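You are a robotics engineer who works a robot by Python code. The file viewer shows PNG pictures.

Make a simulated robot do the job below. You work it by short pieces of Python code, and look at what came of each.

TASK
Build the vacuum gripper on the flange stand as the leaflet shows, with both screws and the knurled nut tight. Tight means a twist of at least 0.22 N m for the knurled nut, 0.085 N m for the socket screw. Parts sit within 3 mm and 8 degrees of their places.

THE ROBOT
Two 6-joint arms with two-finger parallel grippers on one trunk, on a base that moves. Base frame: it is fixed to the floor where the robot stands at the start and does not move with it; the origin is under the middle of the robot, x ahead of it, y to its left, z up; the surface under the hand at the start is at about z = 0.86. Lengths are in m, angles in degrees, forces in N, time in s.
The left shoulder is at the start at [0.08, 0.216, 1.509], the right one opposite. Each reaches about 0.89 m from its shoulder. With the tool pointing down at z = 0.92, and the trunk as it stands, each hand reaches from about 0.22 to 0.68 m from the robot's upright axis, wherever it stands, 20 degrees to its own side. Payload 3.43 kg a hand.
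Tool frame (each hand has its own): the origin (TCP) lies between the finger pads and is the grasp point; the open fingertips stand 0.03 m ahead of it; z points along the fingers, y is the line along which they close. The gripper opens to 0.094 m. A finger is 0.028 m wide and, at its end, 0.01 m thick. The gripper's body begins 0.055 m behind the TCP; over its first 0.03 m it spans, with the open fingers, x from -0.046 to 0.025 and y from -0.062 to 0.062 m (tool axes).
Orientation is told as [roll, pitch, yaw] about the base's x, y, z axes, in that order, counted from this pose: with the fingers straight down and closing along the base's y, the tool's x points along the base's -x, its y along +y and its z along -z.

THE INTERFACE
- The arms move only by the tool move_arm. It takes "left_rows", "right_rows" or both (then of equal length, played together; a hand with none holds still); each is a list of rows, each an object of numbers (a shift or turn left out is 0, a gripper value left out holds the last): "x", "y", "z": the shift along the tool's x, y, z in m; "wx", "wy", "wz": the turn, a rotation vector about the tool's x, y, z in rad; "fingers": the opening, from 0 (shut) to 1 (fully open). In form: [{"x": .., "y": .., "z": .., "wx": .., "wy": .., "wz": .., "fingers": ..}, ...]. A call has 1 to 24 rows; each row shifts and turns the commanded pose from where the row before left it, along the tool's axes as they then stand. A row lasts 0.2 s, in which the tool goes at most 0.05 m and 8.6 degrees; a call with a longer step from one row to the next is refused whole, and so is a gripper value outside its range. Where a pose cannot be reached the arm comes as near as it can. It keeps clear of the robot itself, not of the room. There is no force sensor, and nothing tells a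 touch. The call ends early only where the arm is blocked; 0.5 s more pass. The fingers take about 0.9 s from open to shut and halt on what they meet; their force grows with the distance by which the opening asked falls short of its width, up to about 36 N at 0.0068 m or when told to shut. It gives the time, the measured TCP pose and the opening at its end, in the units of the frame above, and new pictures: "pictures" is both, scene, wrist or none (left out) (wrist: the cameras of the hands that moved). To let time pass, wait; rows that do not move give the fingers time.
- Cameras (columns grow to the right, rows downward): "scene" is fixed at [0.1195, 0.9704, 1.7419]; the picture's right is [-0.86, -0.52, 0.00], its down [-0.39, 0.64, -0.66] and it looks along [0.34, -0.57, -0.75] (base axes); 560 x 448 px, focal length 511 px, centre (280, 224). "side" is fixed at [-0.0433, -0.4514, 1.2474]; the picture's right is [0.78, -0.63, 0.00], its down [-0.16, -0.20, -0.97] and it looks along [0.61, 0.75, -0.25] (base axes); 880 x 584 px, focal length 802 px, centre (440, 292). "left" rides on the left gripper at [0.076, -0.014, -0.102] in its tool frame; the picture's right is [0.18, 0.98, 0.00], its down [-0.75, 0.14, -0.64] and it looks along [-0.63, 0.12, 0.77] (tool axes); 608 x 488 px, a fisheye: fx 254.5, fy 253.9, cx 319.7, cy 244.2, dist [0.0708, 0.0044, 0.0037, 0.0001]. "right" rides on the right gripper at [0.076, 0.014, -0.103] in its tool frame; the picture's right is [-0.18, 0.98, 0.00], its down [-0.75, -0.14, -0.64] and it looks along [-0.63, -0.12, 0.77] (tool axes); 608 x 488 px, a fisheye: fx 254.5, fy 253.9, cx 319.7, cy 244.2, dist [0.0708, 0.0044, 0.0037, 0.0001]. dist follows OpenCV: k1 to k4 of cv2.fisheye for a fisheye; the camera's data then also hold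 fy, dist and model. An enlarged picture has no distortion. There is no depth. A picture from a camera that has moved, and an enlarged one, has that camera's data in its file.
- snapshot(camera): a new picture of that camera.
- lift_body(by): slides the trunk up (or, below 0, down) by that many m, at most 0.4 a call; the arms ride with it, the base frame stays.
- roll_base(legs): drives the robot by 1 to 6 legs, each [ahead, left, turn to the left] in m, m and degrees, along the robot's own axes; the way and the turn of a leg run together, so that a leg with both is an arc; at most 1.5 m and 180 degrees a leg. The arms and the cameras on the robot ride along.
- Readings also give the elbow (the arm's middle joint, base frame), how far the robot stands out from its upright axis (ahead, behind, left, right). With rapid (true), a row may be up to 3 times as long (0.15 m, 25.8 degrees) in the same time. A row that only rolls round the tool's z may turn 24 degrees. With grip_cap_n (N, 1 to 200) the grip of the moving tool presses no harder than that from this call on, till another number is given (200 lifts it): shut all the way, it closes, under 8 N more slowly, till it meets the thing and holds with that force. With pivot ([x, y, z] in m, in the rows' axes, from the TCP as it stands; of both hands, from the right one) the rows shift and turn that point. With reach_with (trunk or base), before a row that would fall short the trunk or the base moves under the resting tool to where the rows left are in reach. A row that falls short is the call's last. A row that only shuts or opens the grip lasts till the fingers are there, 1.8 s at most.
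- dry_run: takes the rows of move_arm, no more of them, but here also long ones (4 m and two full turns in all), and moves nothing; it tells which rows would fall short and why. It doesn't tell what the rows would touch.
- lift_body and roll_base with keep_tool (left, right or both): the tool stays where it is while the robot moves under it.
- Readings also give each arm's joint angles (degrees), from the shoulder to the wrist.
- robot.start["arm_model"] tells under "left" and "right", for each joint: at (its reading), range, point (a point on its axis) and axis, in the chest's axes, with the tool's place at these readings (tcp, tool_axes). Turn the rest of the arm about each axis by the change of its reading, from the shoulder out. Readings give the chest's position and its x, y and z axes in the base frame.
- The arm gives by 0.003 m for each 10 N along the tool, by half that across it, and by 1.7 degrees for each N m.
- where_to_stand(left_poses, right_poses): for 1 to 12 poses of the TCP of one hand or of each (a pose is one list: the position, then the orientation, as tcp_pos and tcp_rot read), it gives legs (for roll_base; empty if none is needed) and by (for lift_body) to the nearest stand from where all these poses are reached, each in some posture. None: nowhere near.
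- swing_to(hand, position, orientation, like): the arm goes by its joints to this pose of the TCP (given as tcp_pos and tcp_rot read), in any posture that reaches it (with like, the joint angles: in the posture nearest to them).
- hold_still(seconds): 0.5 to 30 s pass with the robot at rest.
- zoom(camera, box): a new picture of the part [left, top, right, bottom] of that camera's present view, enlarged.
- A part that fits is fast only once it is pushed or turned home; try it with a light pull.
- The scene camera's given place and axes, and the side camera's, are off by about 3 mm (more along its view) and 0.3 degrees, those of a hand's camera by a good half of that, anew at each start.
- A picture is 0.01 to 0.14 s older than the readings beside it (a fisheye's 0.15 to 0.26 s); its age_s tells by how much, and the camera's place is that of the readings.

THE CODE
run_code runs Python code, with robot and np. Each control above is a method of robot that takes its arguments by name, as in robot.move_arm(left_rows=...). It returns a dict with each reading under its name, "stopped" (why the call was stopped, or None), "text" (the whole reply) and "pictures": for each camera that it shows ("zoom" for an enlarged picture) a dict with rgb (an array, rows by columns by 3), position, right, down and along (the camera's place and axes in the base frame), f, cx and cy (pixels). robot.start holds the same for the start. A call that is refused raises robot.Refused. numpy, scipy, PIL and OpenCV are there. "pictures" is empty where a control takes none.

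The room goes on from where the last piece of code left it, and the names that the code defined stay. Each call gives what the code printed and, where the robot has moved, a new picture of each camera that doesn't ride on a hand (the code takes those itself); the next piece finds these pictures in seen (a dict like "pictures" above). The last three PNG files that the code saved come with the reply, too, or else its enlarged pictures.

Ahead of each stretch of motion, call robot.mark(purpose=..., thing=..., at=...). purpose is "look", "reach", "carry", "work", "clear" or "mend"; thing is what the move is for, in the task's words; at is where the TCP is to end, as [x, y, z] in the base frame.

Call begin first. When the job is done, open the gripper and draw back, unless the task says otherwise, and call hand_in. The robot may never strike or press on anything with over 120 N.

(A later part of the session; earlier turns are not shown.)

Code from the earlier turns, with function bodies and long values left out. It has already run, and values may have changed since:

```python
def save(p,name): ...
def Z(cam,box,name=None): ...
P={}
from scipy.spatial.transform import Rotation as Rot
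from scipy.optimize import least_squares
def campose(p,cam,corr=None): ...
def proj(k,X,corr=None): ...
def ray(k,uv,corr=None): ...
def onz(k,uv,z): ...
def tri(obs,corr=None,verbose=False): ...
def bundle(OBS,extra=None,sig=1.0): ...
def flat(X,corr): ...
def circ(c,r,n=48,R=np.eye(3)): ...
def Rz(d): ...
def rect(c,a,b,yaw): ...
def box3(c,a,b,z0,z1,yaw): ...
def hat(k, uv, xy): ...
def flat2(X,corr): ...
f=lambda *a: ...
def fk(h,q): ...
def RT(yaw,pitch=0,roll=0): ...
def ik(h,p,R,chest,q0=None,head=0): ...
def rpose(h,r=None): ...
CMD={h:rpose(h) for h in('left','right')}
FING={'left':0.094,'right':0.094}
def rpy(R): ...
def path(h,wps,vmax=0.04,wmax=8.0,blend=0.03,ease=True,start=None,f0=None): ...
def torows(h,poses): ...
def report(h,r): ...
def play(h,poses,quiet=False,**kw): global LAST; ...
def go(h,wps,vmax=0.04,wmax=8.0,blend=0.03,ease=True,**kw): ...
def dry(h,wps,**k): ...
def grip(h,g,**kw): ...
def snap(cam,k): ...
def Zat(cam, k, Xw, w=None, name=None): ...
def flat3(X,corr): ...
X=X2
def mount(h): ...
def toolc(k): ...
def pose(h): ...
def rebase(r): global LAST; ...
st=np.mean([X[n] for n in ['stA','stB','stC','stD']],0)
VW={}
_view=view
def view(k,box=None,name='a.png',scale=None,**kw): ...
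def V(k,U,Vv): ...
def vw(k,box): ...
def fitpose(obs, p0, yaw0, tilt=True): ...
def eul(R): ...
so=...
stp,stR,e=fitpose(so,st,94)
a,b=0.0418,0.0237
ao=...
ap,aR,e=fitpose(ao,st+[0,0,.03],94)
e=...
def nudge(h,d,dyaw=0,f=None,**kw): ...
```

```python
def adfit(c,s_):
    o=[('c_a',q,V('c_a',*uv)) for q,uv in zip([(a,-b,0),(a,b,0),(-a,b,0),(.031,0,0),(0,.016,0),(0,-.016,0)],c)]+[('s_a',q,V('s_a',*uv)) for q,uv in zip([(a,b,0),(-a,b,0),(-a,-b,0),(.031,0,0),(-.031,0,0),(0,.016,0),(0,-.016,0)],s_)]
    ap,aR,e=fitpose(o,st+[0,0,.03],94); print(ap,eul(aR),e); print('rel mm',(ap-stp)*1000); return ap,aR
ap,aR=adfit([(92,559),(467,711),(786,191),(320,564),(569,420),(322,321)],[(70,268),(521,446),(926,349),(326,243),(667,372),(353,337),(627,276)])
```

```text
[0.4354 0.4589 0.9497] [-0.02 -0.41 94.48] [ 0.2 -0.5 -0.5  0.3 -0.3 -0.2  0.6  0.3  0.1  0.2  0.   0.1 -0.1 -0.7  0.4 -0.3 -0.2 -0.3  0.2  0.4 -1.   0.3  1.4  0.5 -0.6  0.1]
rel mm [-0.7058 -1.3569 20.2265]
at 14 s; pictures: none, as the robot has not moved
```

```python
p,R=CMD['right']
r=go('right',[(p+[0.0006,0.0012,-0.001],None),(p+[0.0006,0.0012,-0.012],None)],vmax=0.003,blend=0.001)
pose('right')
P['c_a']=Z('scene',[228,218,322,293]); view('c_a',(130,130,430,448),'a.png')
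P['s_a']=Z('side',[215,270,362,368]); view('s_a',(200,140,660,450),'b.png')
```

```text
right t=15.3 pos [0.4353 0.4591 1.0015] rot [0.1, -0.2, 98.4] err mm [-2.  -0.7  1.5] deg [ 0.2  0.1 -0.3] gap 0.013 q [-43.0, 27.0, 0.0, 70.4, 0.2, -97.3, -55.2] chest [-0.0226, 0.3209, 1.5084]  
right cam-pose [0.4358 0.4588 1.0033] [ 0.12 -0.15 98.37] - cmd mm [-1.5 -1.   3.3] deg [ 0.13  0.14 -0.35]
at 15 s; pictures: scene, side, a.png, b.png
```

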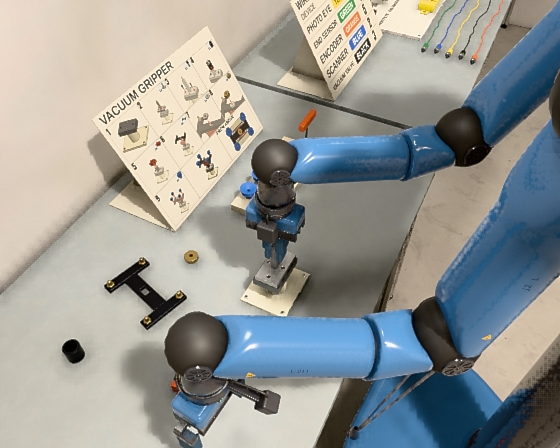

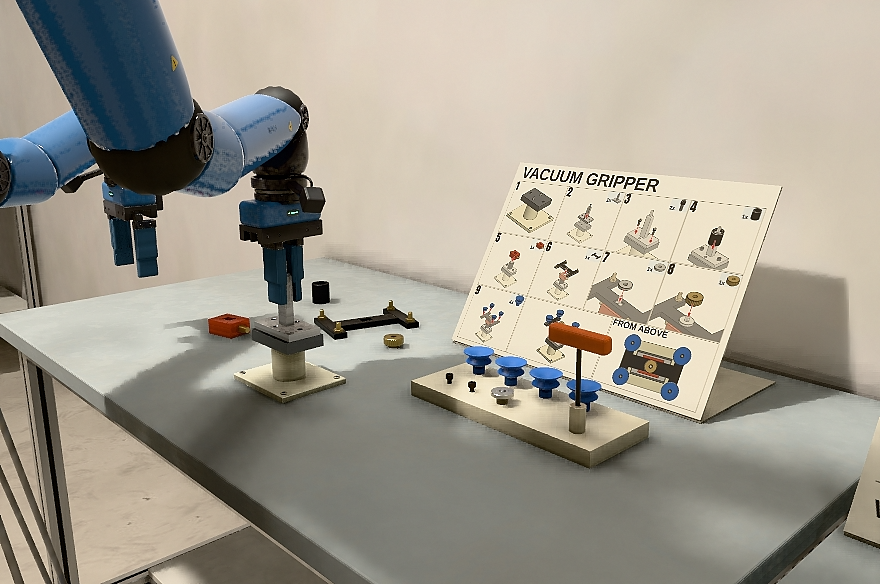

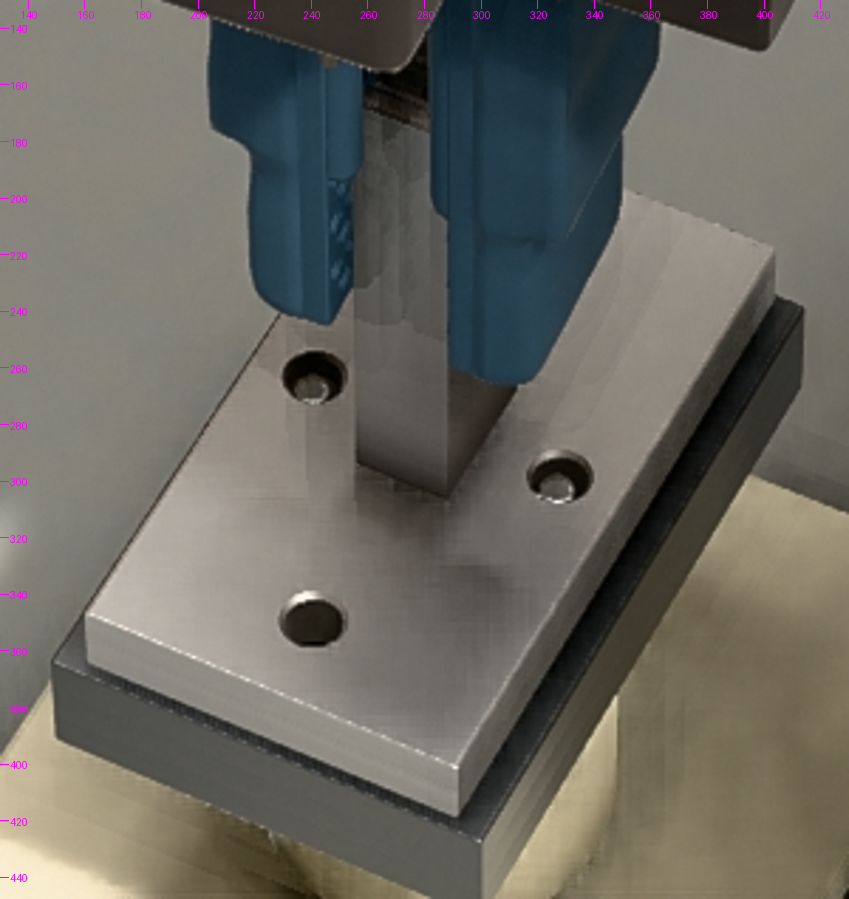

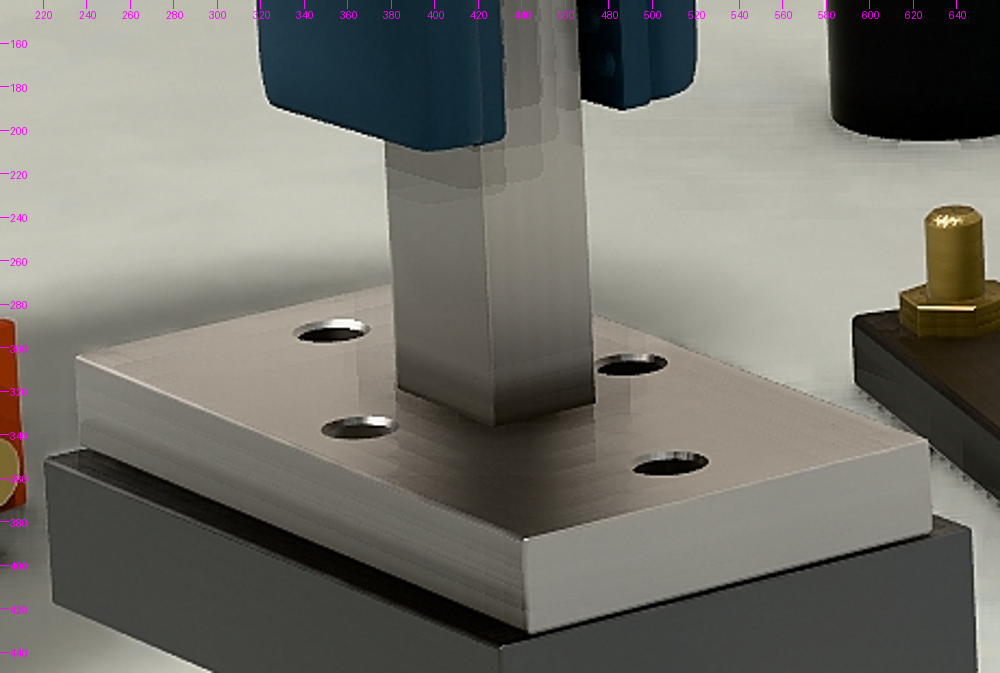

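```python
ap,aR=adfit([(85,615),(458,766),(775,246),(312,619),(560,476),(314,377)],[(76,355),(525,540),(927,440),(331,330),(670,463),(359,427),(631,364)])
```

```text
[0.436  0.4601 0.9399] [-0.01 -0.51 94.44] [ 0.3 -0.9 -0.6  0.2 -0.2  0.4  0.6  0.3 -0.1  0.1  0.1  0.1 -0.3 -0.6  0.4 -0.6  0.6 -0.4  0.1  0.3 -0.7  0.4  0.7  0.4 -0.7  0.2]
rel mm [-0.1684 -0.2186 10.4332]
at 15 s; pictures: none, as the robot has not moved
```

```python
r=nudge('right',[0,0,-0.002],vmax=0.002,ease=False)
robot.mark(purpose='clear',thing='adapter plate with column',at=[0.442,0.40,1.01])
r=grip('right',0.03)
s1=X['scr1']; print(s1)
robot.mark(purpose='reach',thing='first socket screw',at=[float(s1[0]),float(s1[1]),0.917])
r=go('right',[([0.441,0.405,1.008],RT(96)),([s1[0],s1[1],0.965],RT(94.4),0.02),([s1[0],s1[1],0.932],None)],blend=0.025)
pose('right')
Zat('right','R_s',s1+[0,0,0.005],80,'a.png')
Zat('side','s_s',s1+[0,0,0.01],None,'b.png')
Zat('scene','c_s',s1+[0,0,0.01],None,'c.png')
```

```text
right t=15.6 pos [0.4352 0.4593 1.0013] rot [0.1, 0.0, 98.4] err mm [-2.1 -0.5  3.3] deg [-0.   0.1 -0.3] gap 0.013 q [-43.0, 27.2, 0.0, 70.1, 0.1, -97.3, -55.2] chest [-0.0231, 0.3208, 1.5084]  
right t=16.4 pos [0.4373 0.4603 1.0016] rot [0.2, -0.3, 98.3] err mm [0.  0.5 3.6] deg [ 0.3  0.2 -0.4] gap 0.0296 q [-42.9, 27.3, 0.0, 70.0, 0.4, -97.2, -55.2] chest [-0.0229, 0.3209, 1.5084]  
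[0.5646 0.279  0.8921]
right t=19.0 pos [0.5628 0.281  0.9313] rot [0.0, -0.2, 94.3] err mm [-1.8  2.  -0.7] deg [ 0.2  0.  -0.1] gap 0.0198 q [-18.9, 32.4, 0.0, 48.7, 0.2, -81.2, -75.3] chest [-0.0226, 0.321, 1.5083]  
right cam-pose [0.5625 0.2802 0.9328] [ 0.27 -0.08 94.27] - cmd mm [-2.1  1.2  0.8] deg [ 0.06  0.27 -0.13]
at 19 s; pictures: scene, side, a.png, b.png, c.png
```

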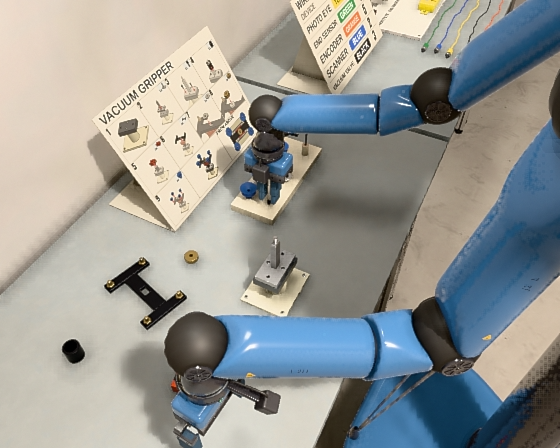

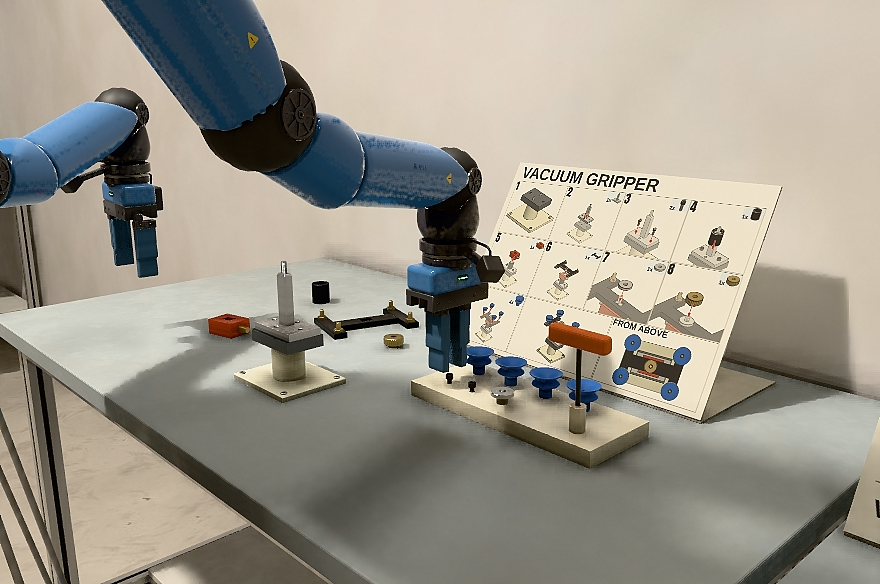

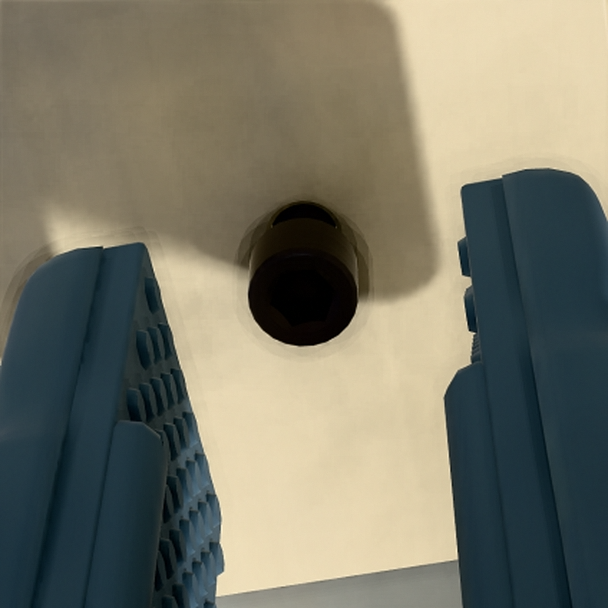

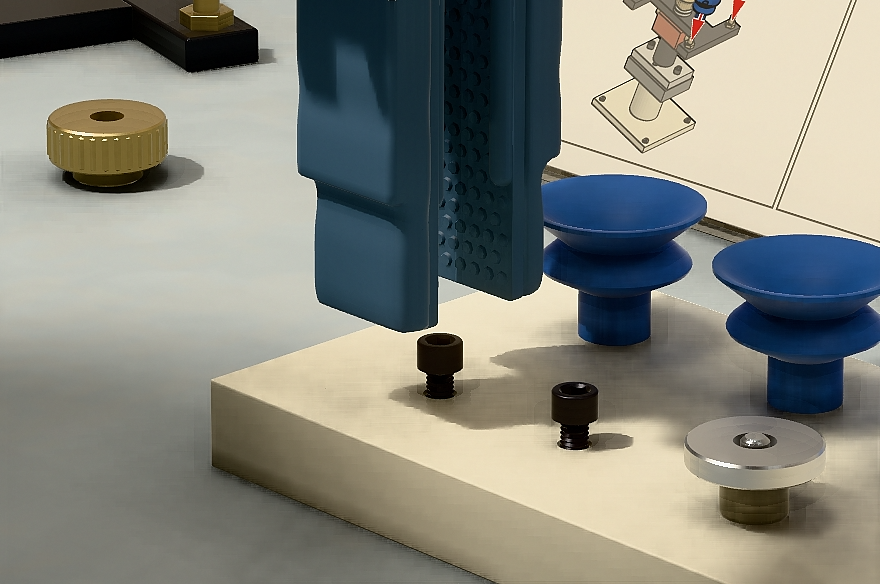

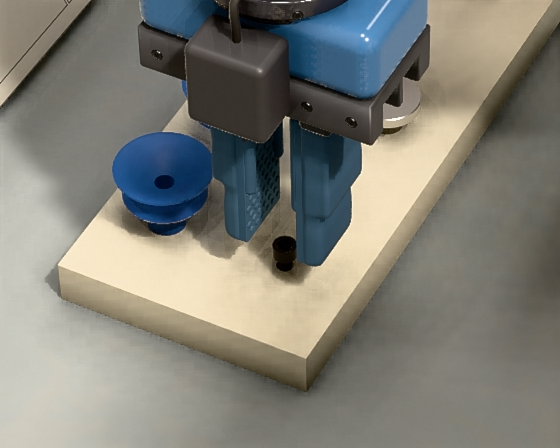

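```python
def tray_(k,uv):
    p,R=toolc(k); o,d=ray(k,uv); return R.T@(o-p),R.T@d
def tz(k,uv,z):
    o,d=tray_(k,uv); return o+d*(z-o[2])/d[2]
def t2w(k,q): p,R=toolc(k); return p+np.asarray(q,float)@R.T
print(tz('R_s',(143,242),.0295),tz('R_s',(462,185),.0295))
print(tz('R_ad6',(182,335),.0295),tz('R_ad6',(408,293),.0295),tz('R_ad6',(219,455),.0295))
c1=tri({'s_s':(513,300),'R_s':(143,242)},verbose=True); c2=tri({'s_s':(438,324),'R_s':(462,185)},verbose=True)
c3=tri({'s_s':(440,277),'c_s':(246,241)},verbose=True)
sc=tri({'s_s':(440,340),'c_s':(284.5,245),'R_s':(303,298)},verbose=True)
p,R=toolc('R_s'); print([R.T@(c-p) for c in(c1,c2,c3,sc)]); print(tz('R_s',(303,298),.0405))
view('R_s',(220,180,390,360),'a.png',gamma=0.45)
view('s_s',(400,320,620,460),'b.png',gamma=0.5)
```

```text
[ 0.0138 -0.0132  0.0295] [0.0138 0.0126 0.0295]
[ 0.0137 -0.0212  0.0295] [0.0141 0.0206 0.0295] [-0.014  -0.0214  0.0295]
[0.577  0.2688 0.9006] {'s_s': [2.8, 0.7], 'R_s': [0.8, 0.7]}
[0.551  0.2654 0.9031] {'s_s': [-7.0, -2.8], 'R_s': [-2.0, -2.0]}
[0.5751 0.2918 0.8999] {'s_s': [-0.6, 0.6], 'c_s': [-0.7, -1.4]}
[0.5653 0.2801 0.8915] {'s_s': [-1.0, -1.0], 'c_s': [-1.6, 0.4], 'R_s': [-0.0, -0.7]}
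[array([ 0.0124, -0.0137,  0.0321]), array([0.0139, 0.0124, 0.0298]), array([-0.0106, -0.0135,  0.0329]), array([ 0.0003, -0.003 ,  0.0413])]
[ 0.0006 -0.0029  0.0405]
at 19 s; pictures: a.png, b.png
```

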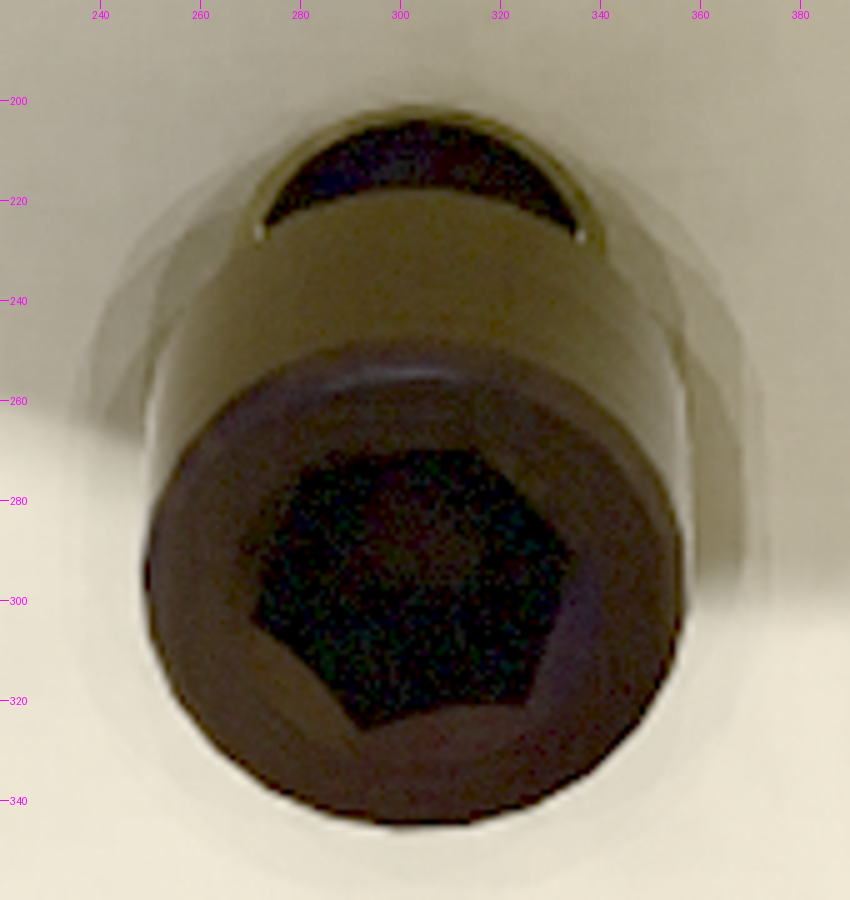

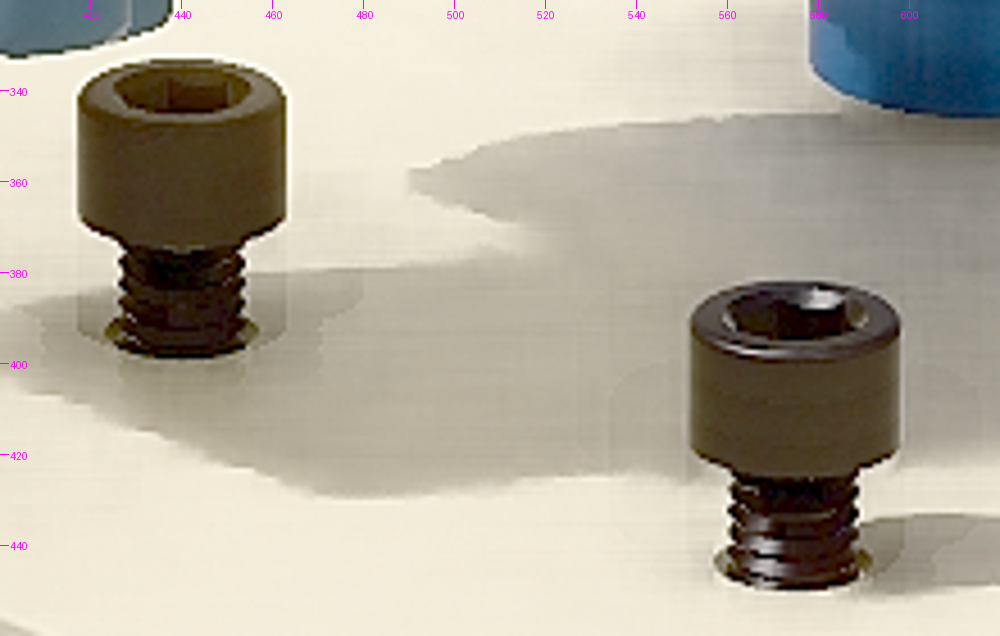

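```python
_path=path
def path(h,wps,vmax=0.04,wmax=8.0,blend=0.03,ease=True,start=None,f0=None):
    # one order per change of the opening, given at the start of its stretch
    out=_path(h,wps,vmax,wmax,blend,ease,start,f0)
    fs=[FING[h] if f0 is None else f0]
    for w in wps:
        if len(w)>2 and w[2] is not None and abs(w[2]-fs[-1])>1e-9: fs.append(w[2])
    res=[]; j=0
    for q,Q,g in out:
        if j<len(fs)-1 and abs(g-fs[j])>1e-9 and min(fs[j],fs[j+1])-1e-9<=g<=max(fs[j],fs[j+1])+1e-9 and (j==0 or reached): j+=1; reached=False
        if j>0 and abs(g-fs[j])<1e-9: reached=True
        res.append((q,Q,fs[j]))
    res[-1]=(res[-1][0],res[-1][1],fs[-1]); return res
r=nudge('right',[0.0022,0.0,-0.0148],vmax=0.008)
Zat('side','s_s',s1+[0,0,0.01],None); view('s_s',(300,230,620,460),'a.png',gamma=0.6)
Zat('right','R_s',s1+[0,0,0.0],80); view('R_s',None,'b.png',gamma=0.6,grid=50)
print(tz('R_s',(303,298),.024))
```

```text
right t=19.8 pos [0.5645 0.2803 0.9164] rot [0.0, -0.2, 94.3] err mm [-2.3  1.3 -0.8] deg [ 0.2  0.  -0.1] gap 0.0198 q [-18.9, 34.0, 0.0, 43.1, 0.2, -77.2, -75.3] chest [-0.0229, 0.3207, 1.5083]  
[ 0.0024 -0.0011  0.024 ]
at 20 s; pictures: scene, side, a.png, b.png
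```

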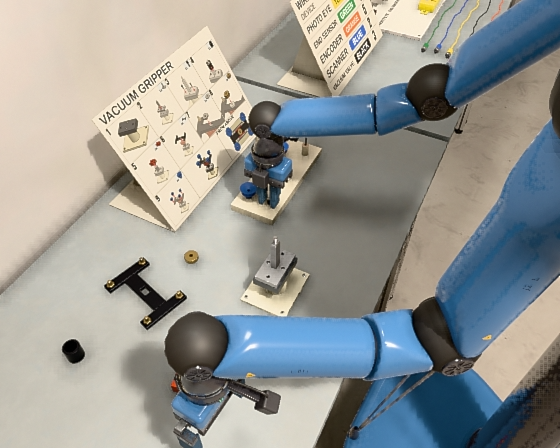

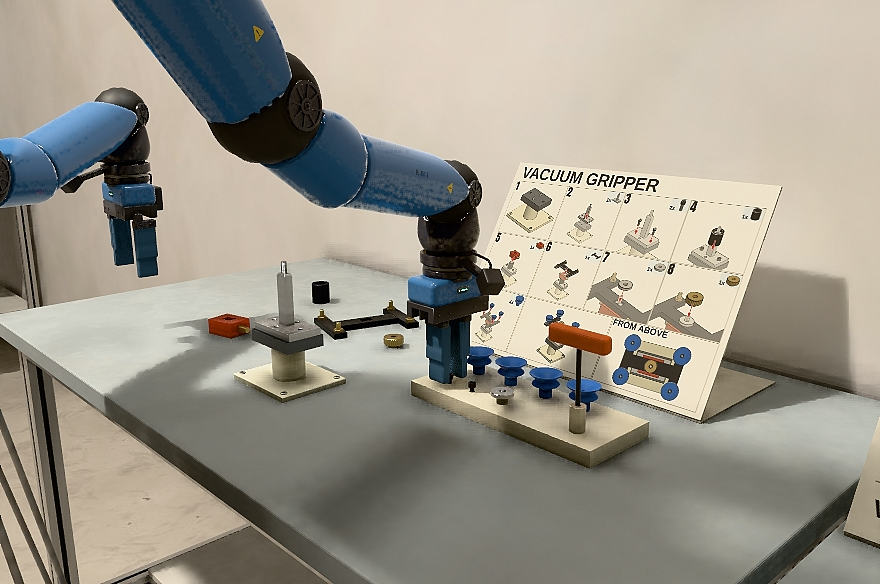

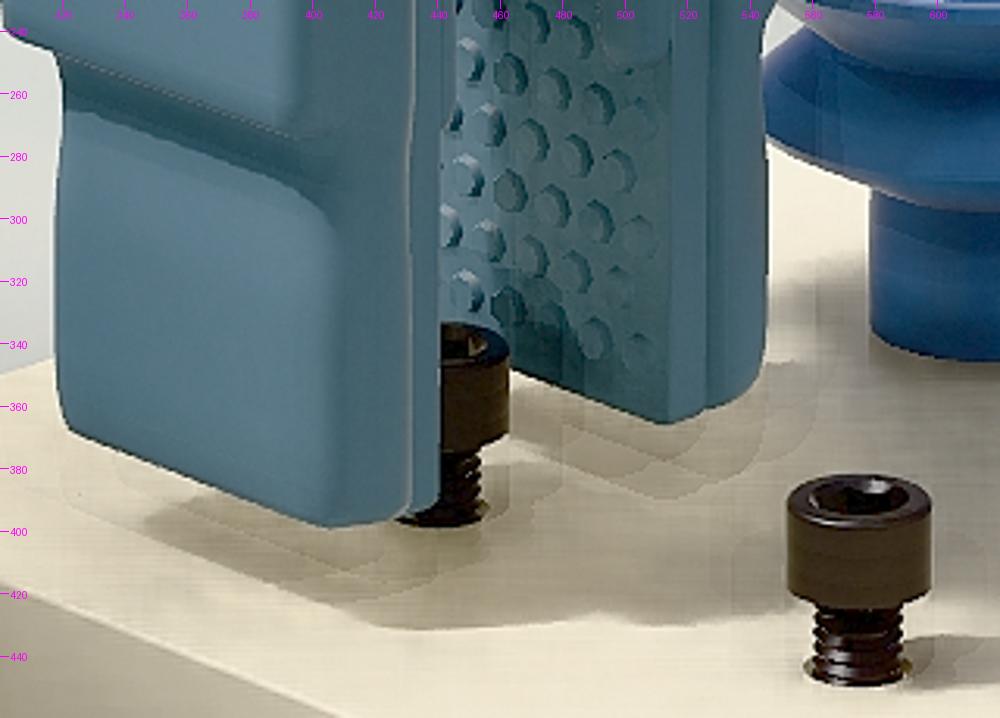

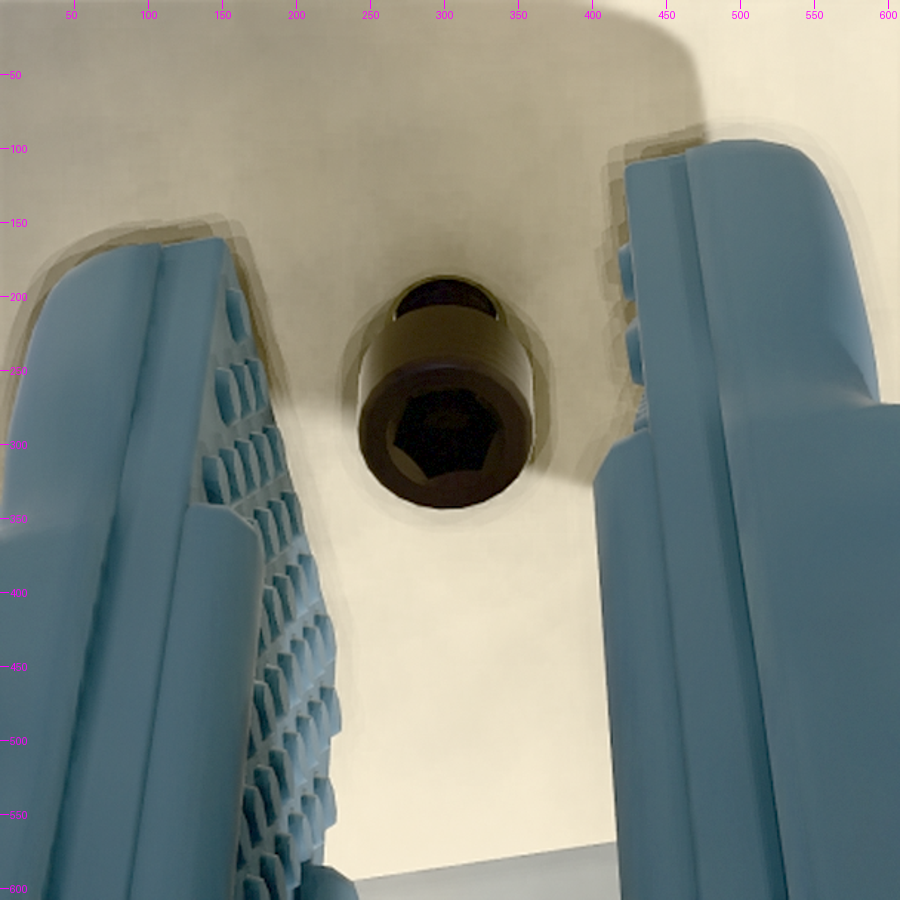

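```python
r=grip('right',0.0)
hR=stp+stR@np.array([-.031,0,0]); hL=stp+stR@np.array([.031,0,0]); hR[2]=hL[2]=0.9395; print(hR,hL)
robot.mark(purpose='carry',thing='first socket screw',at=[float(hR[0]),float(hR[1]),0.98])
r=nudge('right',[0,0,0.03],vmax=0.012)
Zat('side','s_s',s1+[0,0,0.015],None); view('s_s',(300,130,620,440),'a.png',gamma=0.6)
Zat('right','R_s',CMD['right'][0]-[0,0,0.033],80); view('R_s',None,'b.png',gamma=0.6,grid=50)
```

```text
right t=20.6 pos [0.5648 0.2802 0.9164] rot [0.0, -0.2, 94.3] err mm [-2.   1.2 -0.8] deg [ 0.2  0.  -0.1] gap 0.009 q [-18.9, 34.1, 0.0, 42.9, 0.2, -77.1, -75.3] chest [-0.023, 0.3206, 1.5083]  
[0.4385 0.4294 0.9395] [0.4337 0.4912 0.9395]
right t=21.8 pos [0.564  0.2798 0.9453] rot [0.0, -0.2, 94.3] err mm [-2.8  0.8 -1.9] deg [ 0.2  0.  -0.1] gap 0.009 q [-18.8, 31.9, 0.0, 52.4, 0.2, -84.3, -75.4] chest [-0.0229, 0.3206, 1.5083]
at 22 s; pictures: scene, side, a.png, b.png
```

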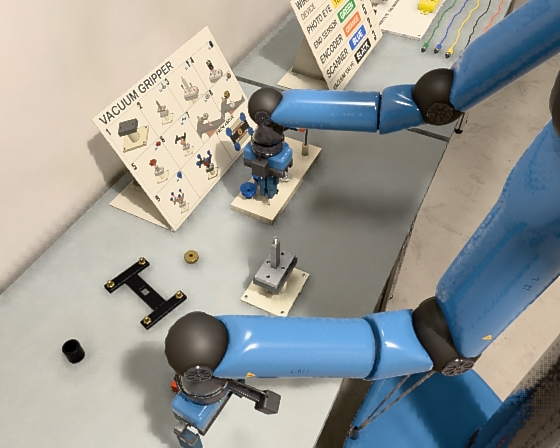

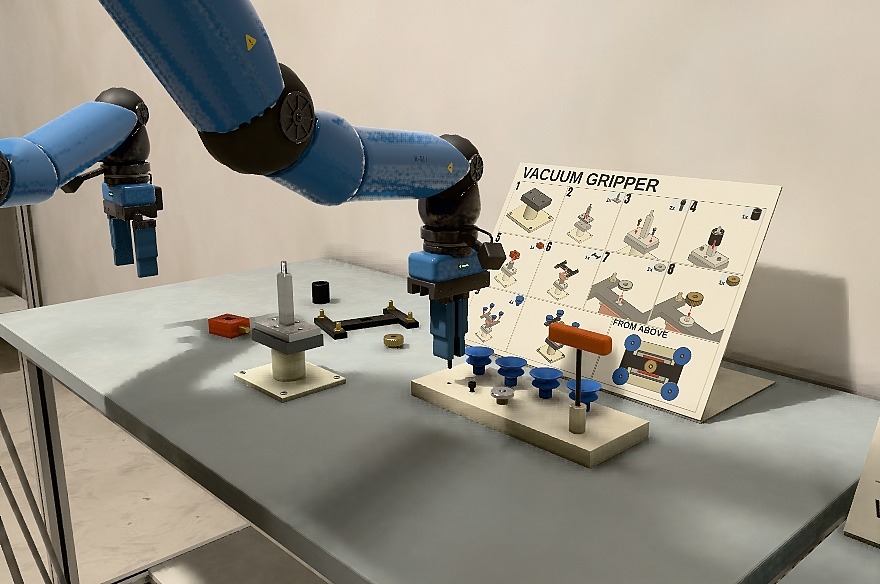

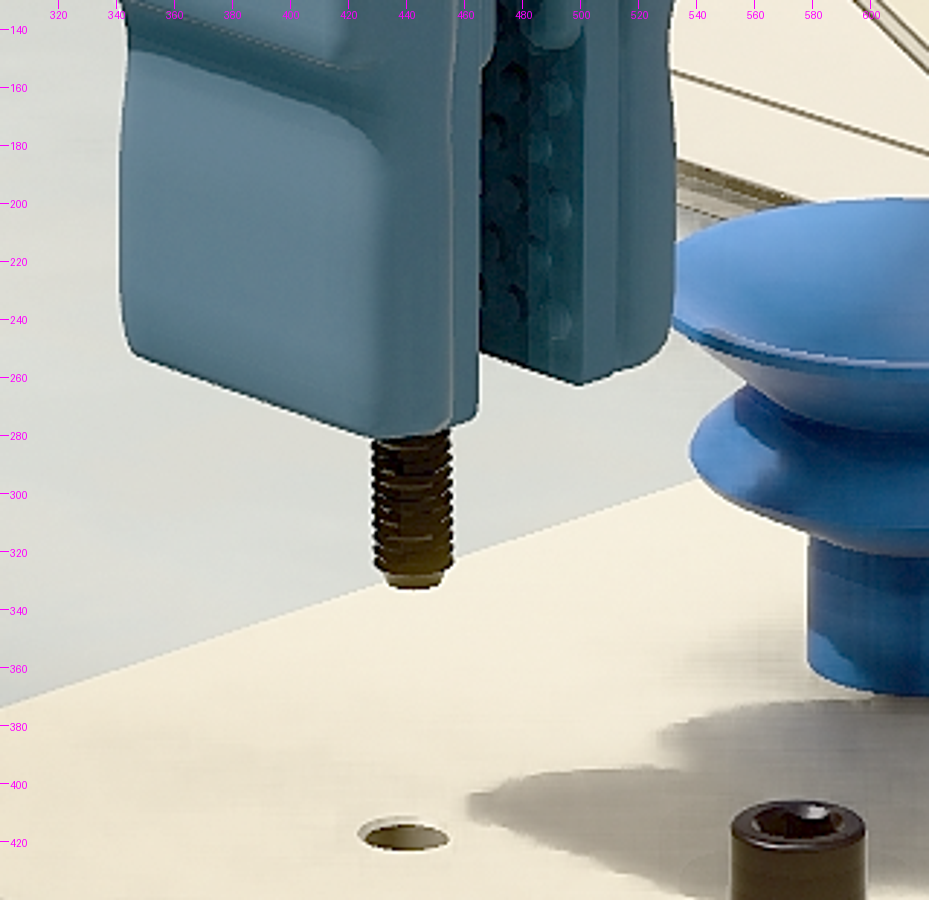

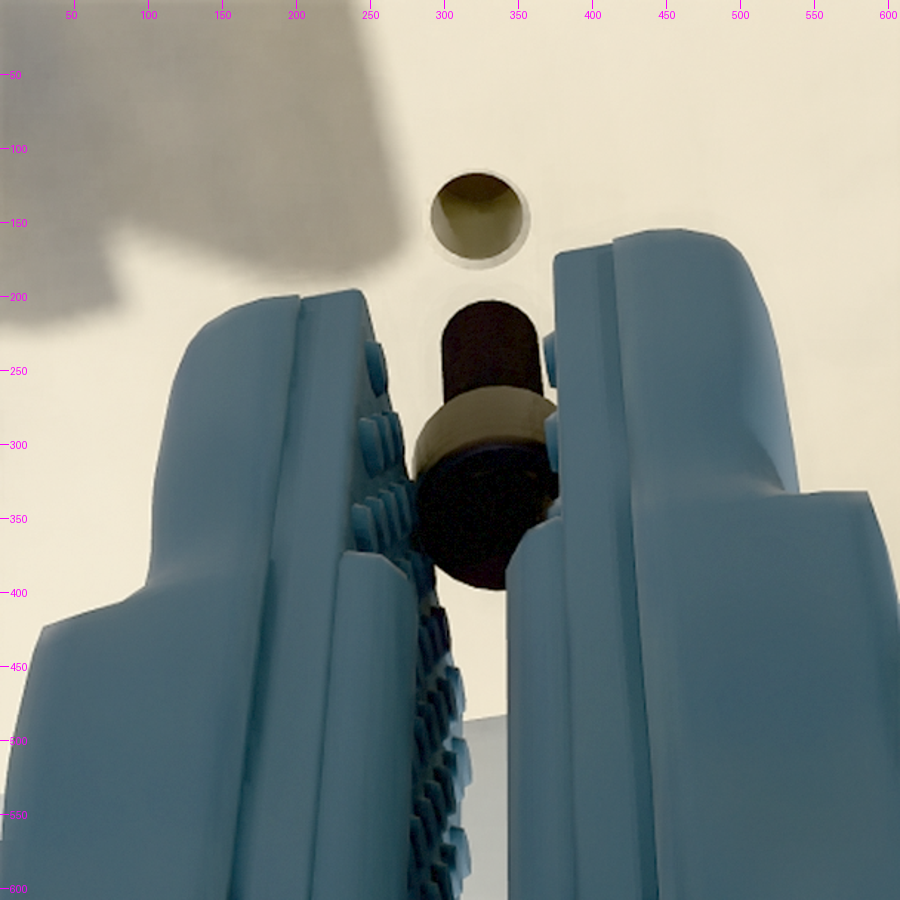

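```python
print(hat('s_s',(442,331),s1))
r=go('right',[([0.52,0.33,1.005],None),([hR[0]+.001,hR[1]-.001,1.008],None),([hR[0]+.001,hR[1]-.001,0.9915],None)],blend=0.03)
def look3(c,cs=(300,150,600,420),cc=(190,130,370,300),w=80,h='right',g=0.6):
    H=h[0].upper()
    Zat('side','s_s',c,None); view('s_s',cs,'a.png',gamma=g)
    Zat('scene','c_s',c,None); view('c_s',cc,'b.png',gamma=g)
    Zat(h,H+'_s',c,w); view(H+'_s',None,'c.png',gamma=g,grid=50)
look3(hR+[0,0,0.005])
```

```text
(np.float64(0.8992021716343999), np.float64(0.00041119305882406055))
right t=23.7 pos [0.4394 0.4293 0.9885] rot [0.0, -0.2, 94.3] err mm [-0.1  0.9 -3. ] deg [ 0.2  0.  -0.1] gap 0.009 q [-40.3, 23.6, 0.0, 73.8, 0.2, -97.3, -53.8] chest [-0.0225, 0.3203, 1.5083]
at 24 s; pictures: scene, side, a.png, b.png, c.png
```

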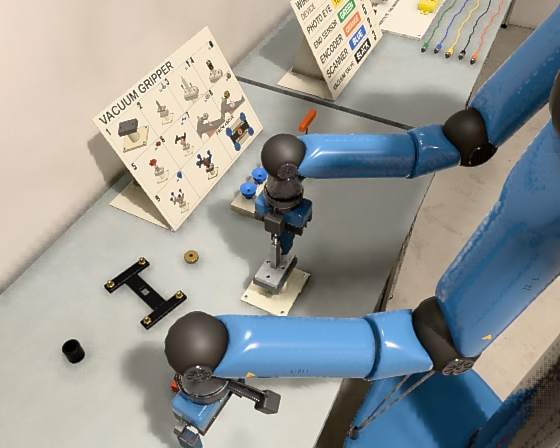

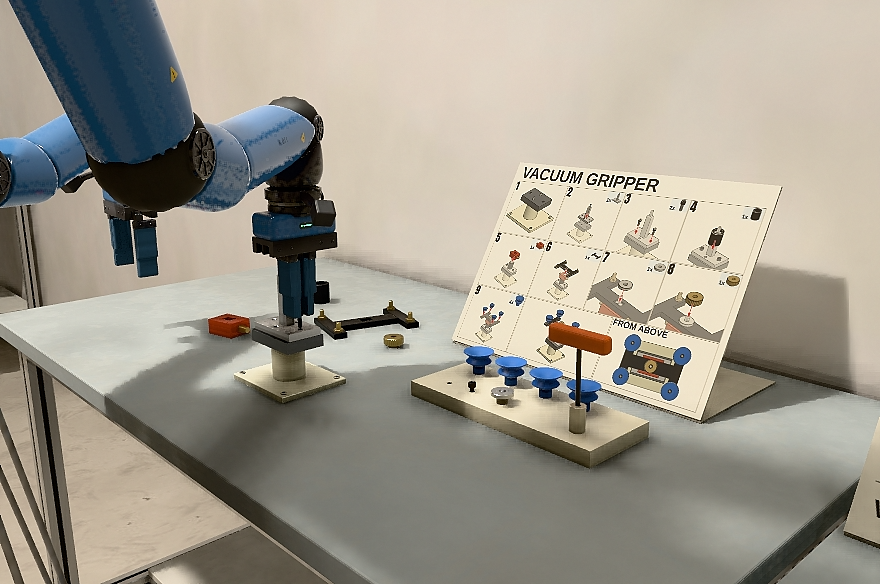

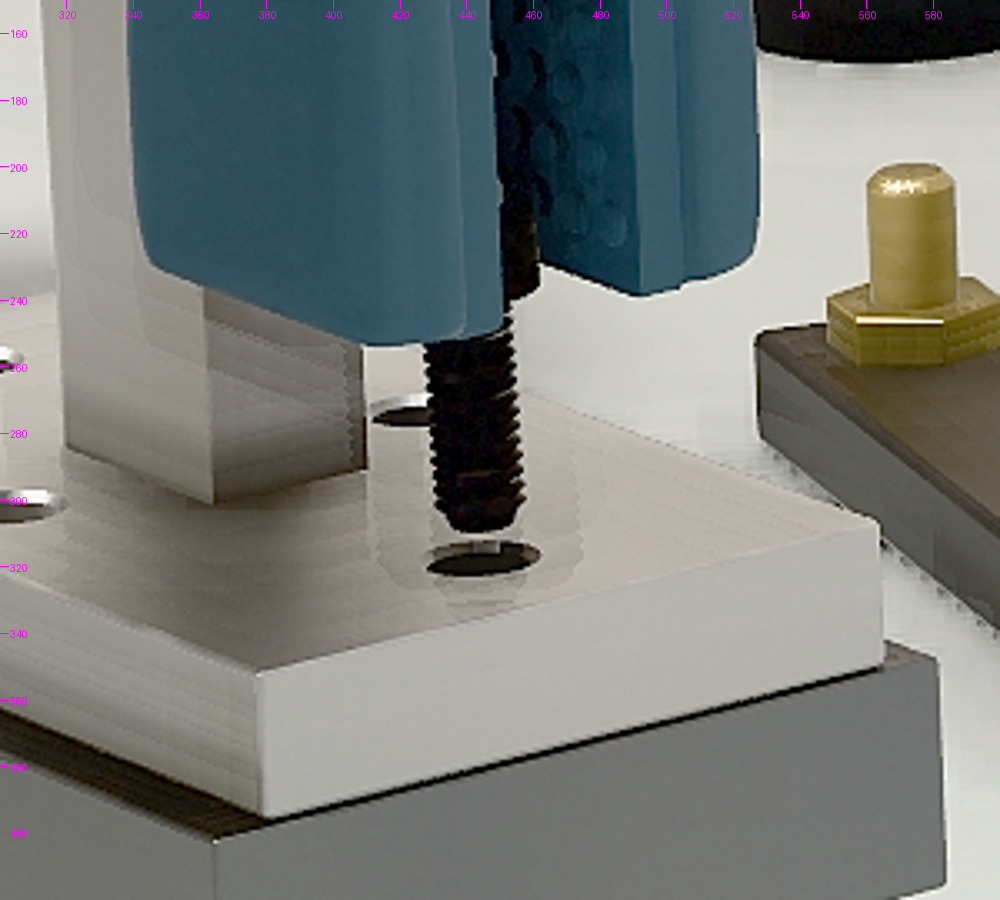

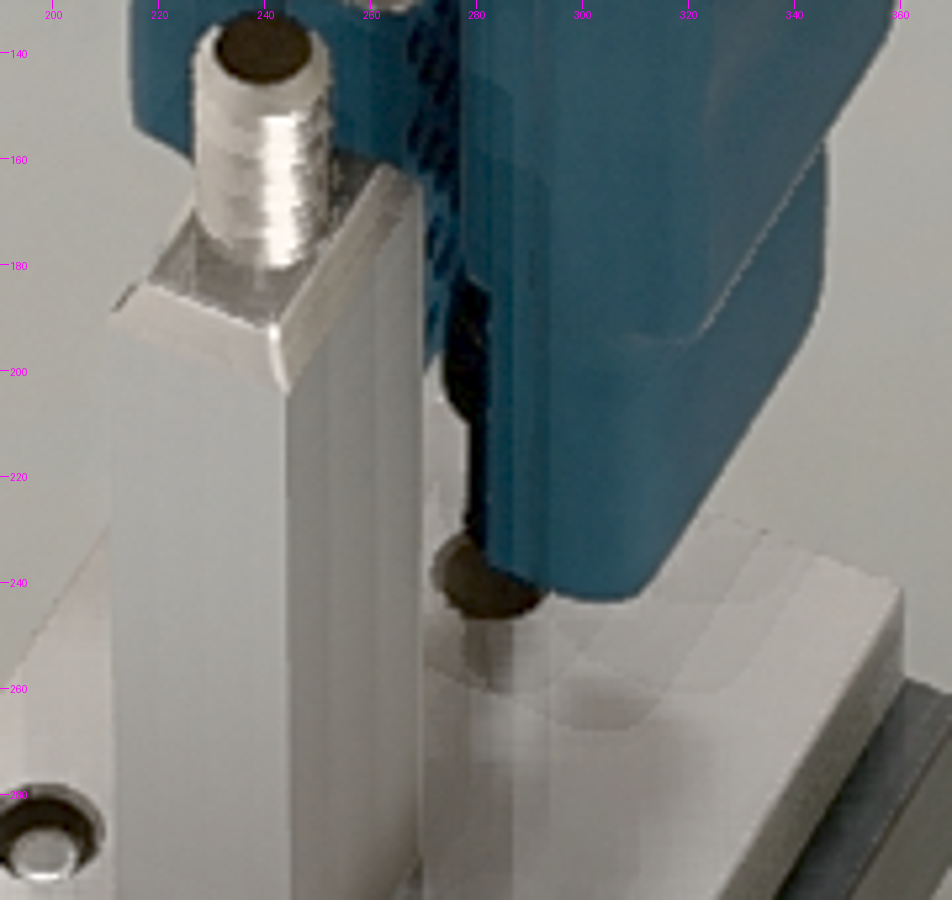

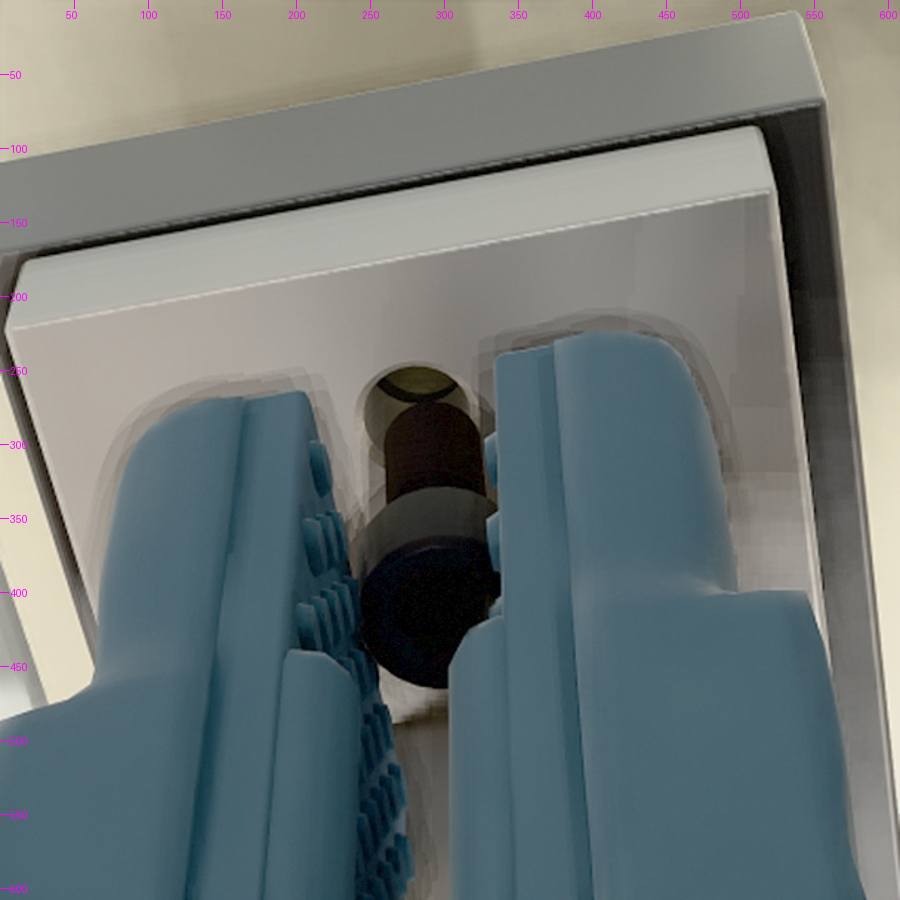

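```python
t=tri({'s_s':(444,303),'R_s':(292,301)},verbose=True); h_=tri({'s_s':(445,317.5),'R_s':(282.5,282)},verbose=True); print((t-h_)*1000)
```

```text
[0.4395 0.4289 0.9426] {'s_s': [2.5, 0.5], 'R_s': [1.0, 0.5]}
[0.4403 0.4288 0.9391] {'s_s': [5.7, 1.0], 'R_s': [2.2, 1.2]}
[-0.7678  0.1321  3.5253]
at 24 s; pictures: none, as the robot has not moved
```

```python
p,R=CMD['right']
r=go('right',[(p+[0.0006,0,-0.001],None),(p+[0.0006,0,-0.0145],None)],vmax=0.003,blend=0.001)
look3(hR+[0,0,0.005])
```

```text
right t=25.2 pos [0.4388 0.4289 0.978 ] rot [0.0, -0.2, 94.3] err mm [-1.3  0.5  1. ] deg [ 0.2  0.  -0.1] gap 0.009 q [-40.2, 23.6, 0.0, 71.5, 0.2, -95.0, -53.9] chest [-0.0231, 0.3208, 1.5083]
at 25 s; pictures: scene, side, a.png, b.png, c.png
```

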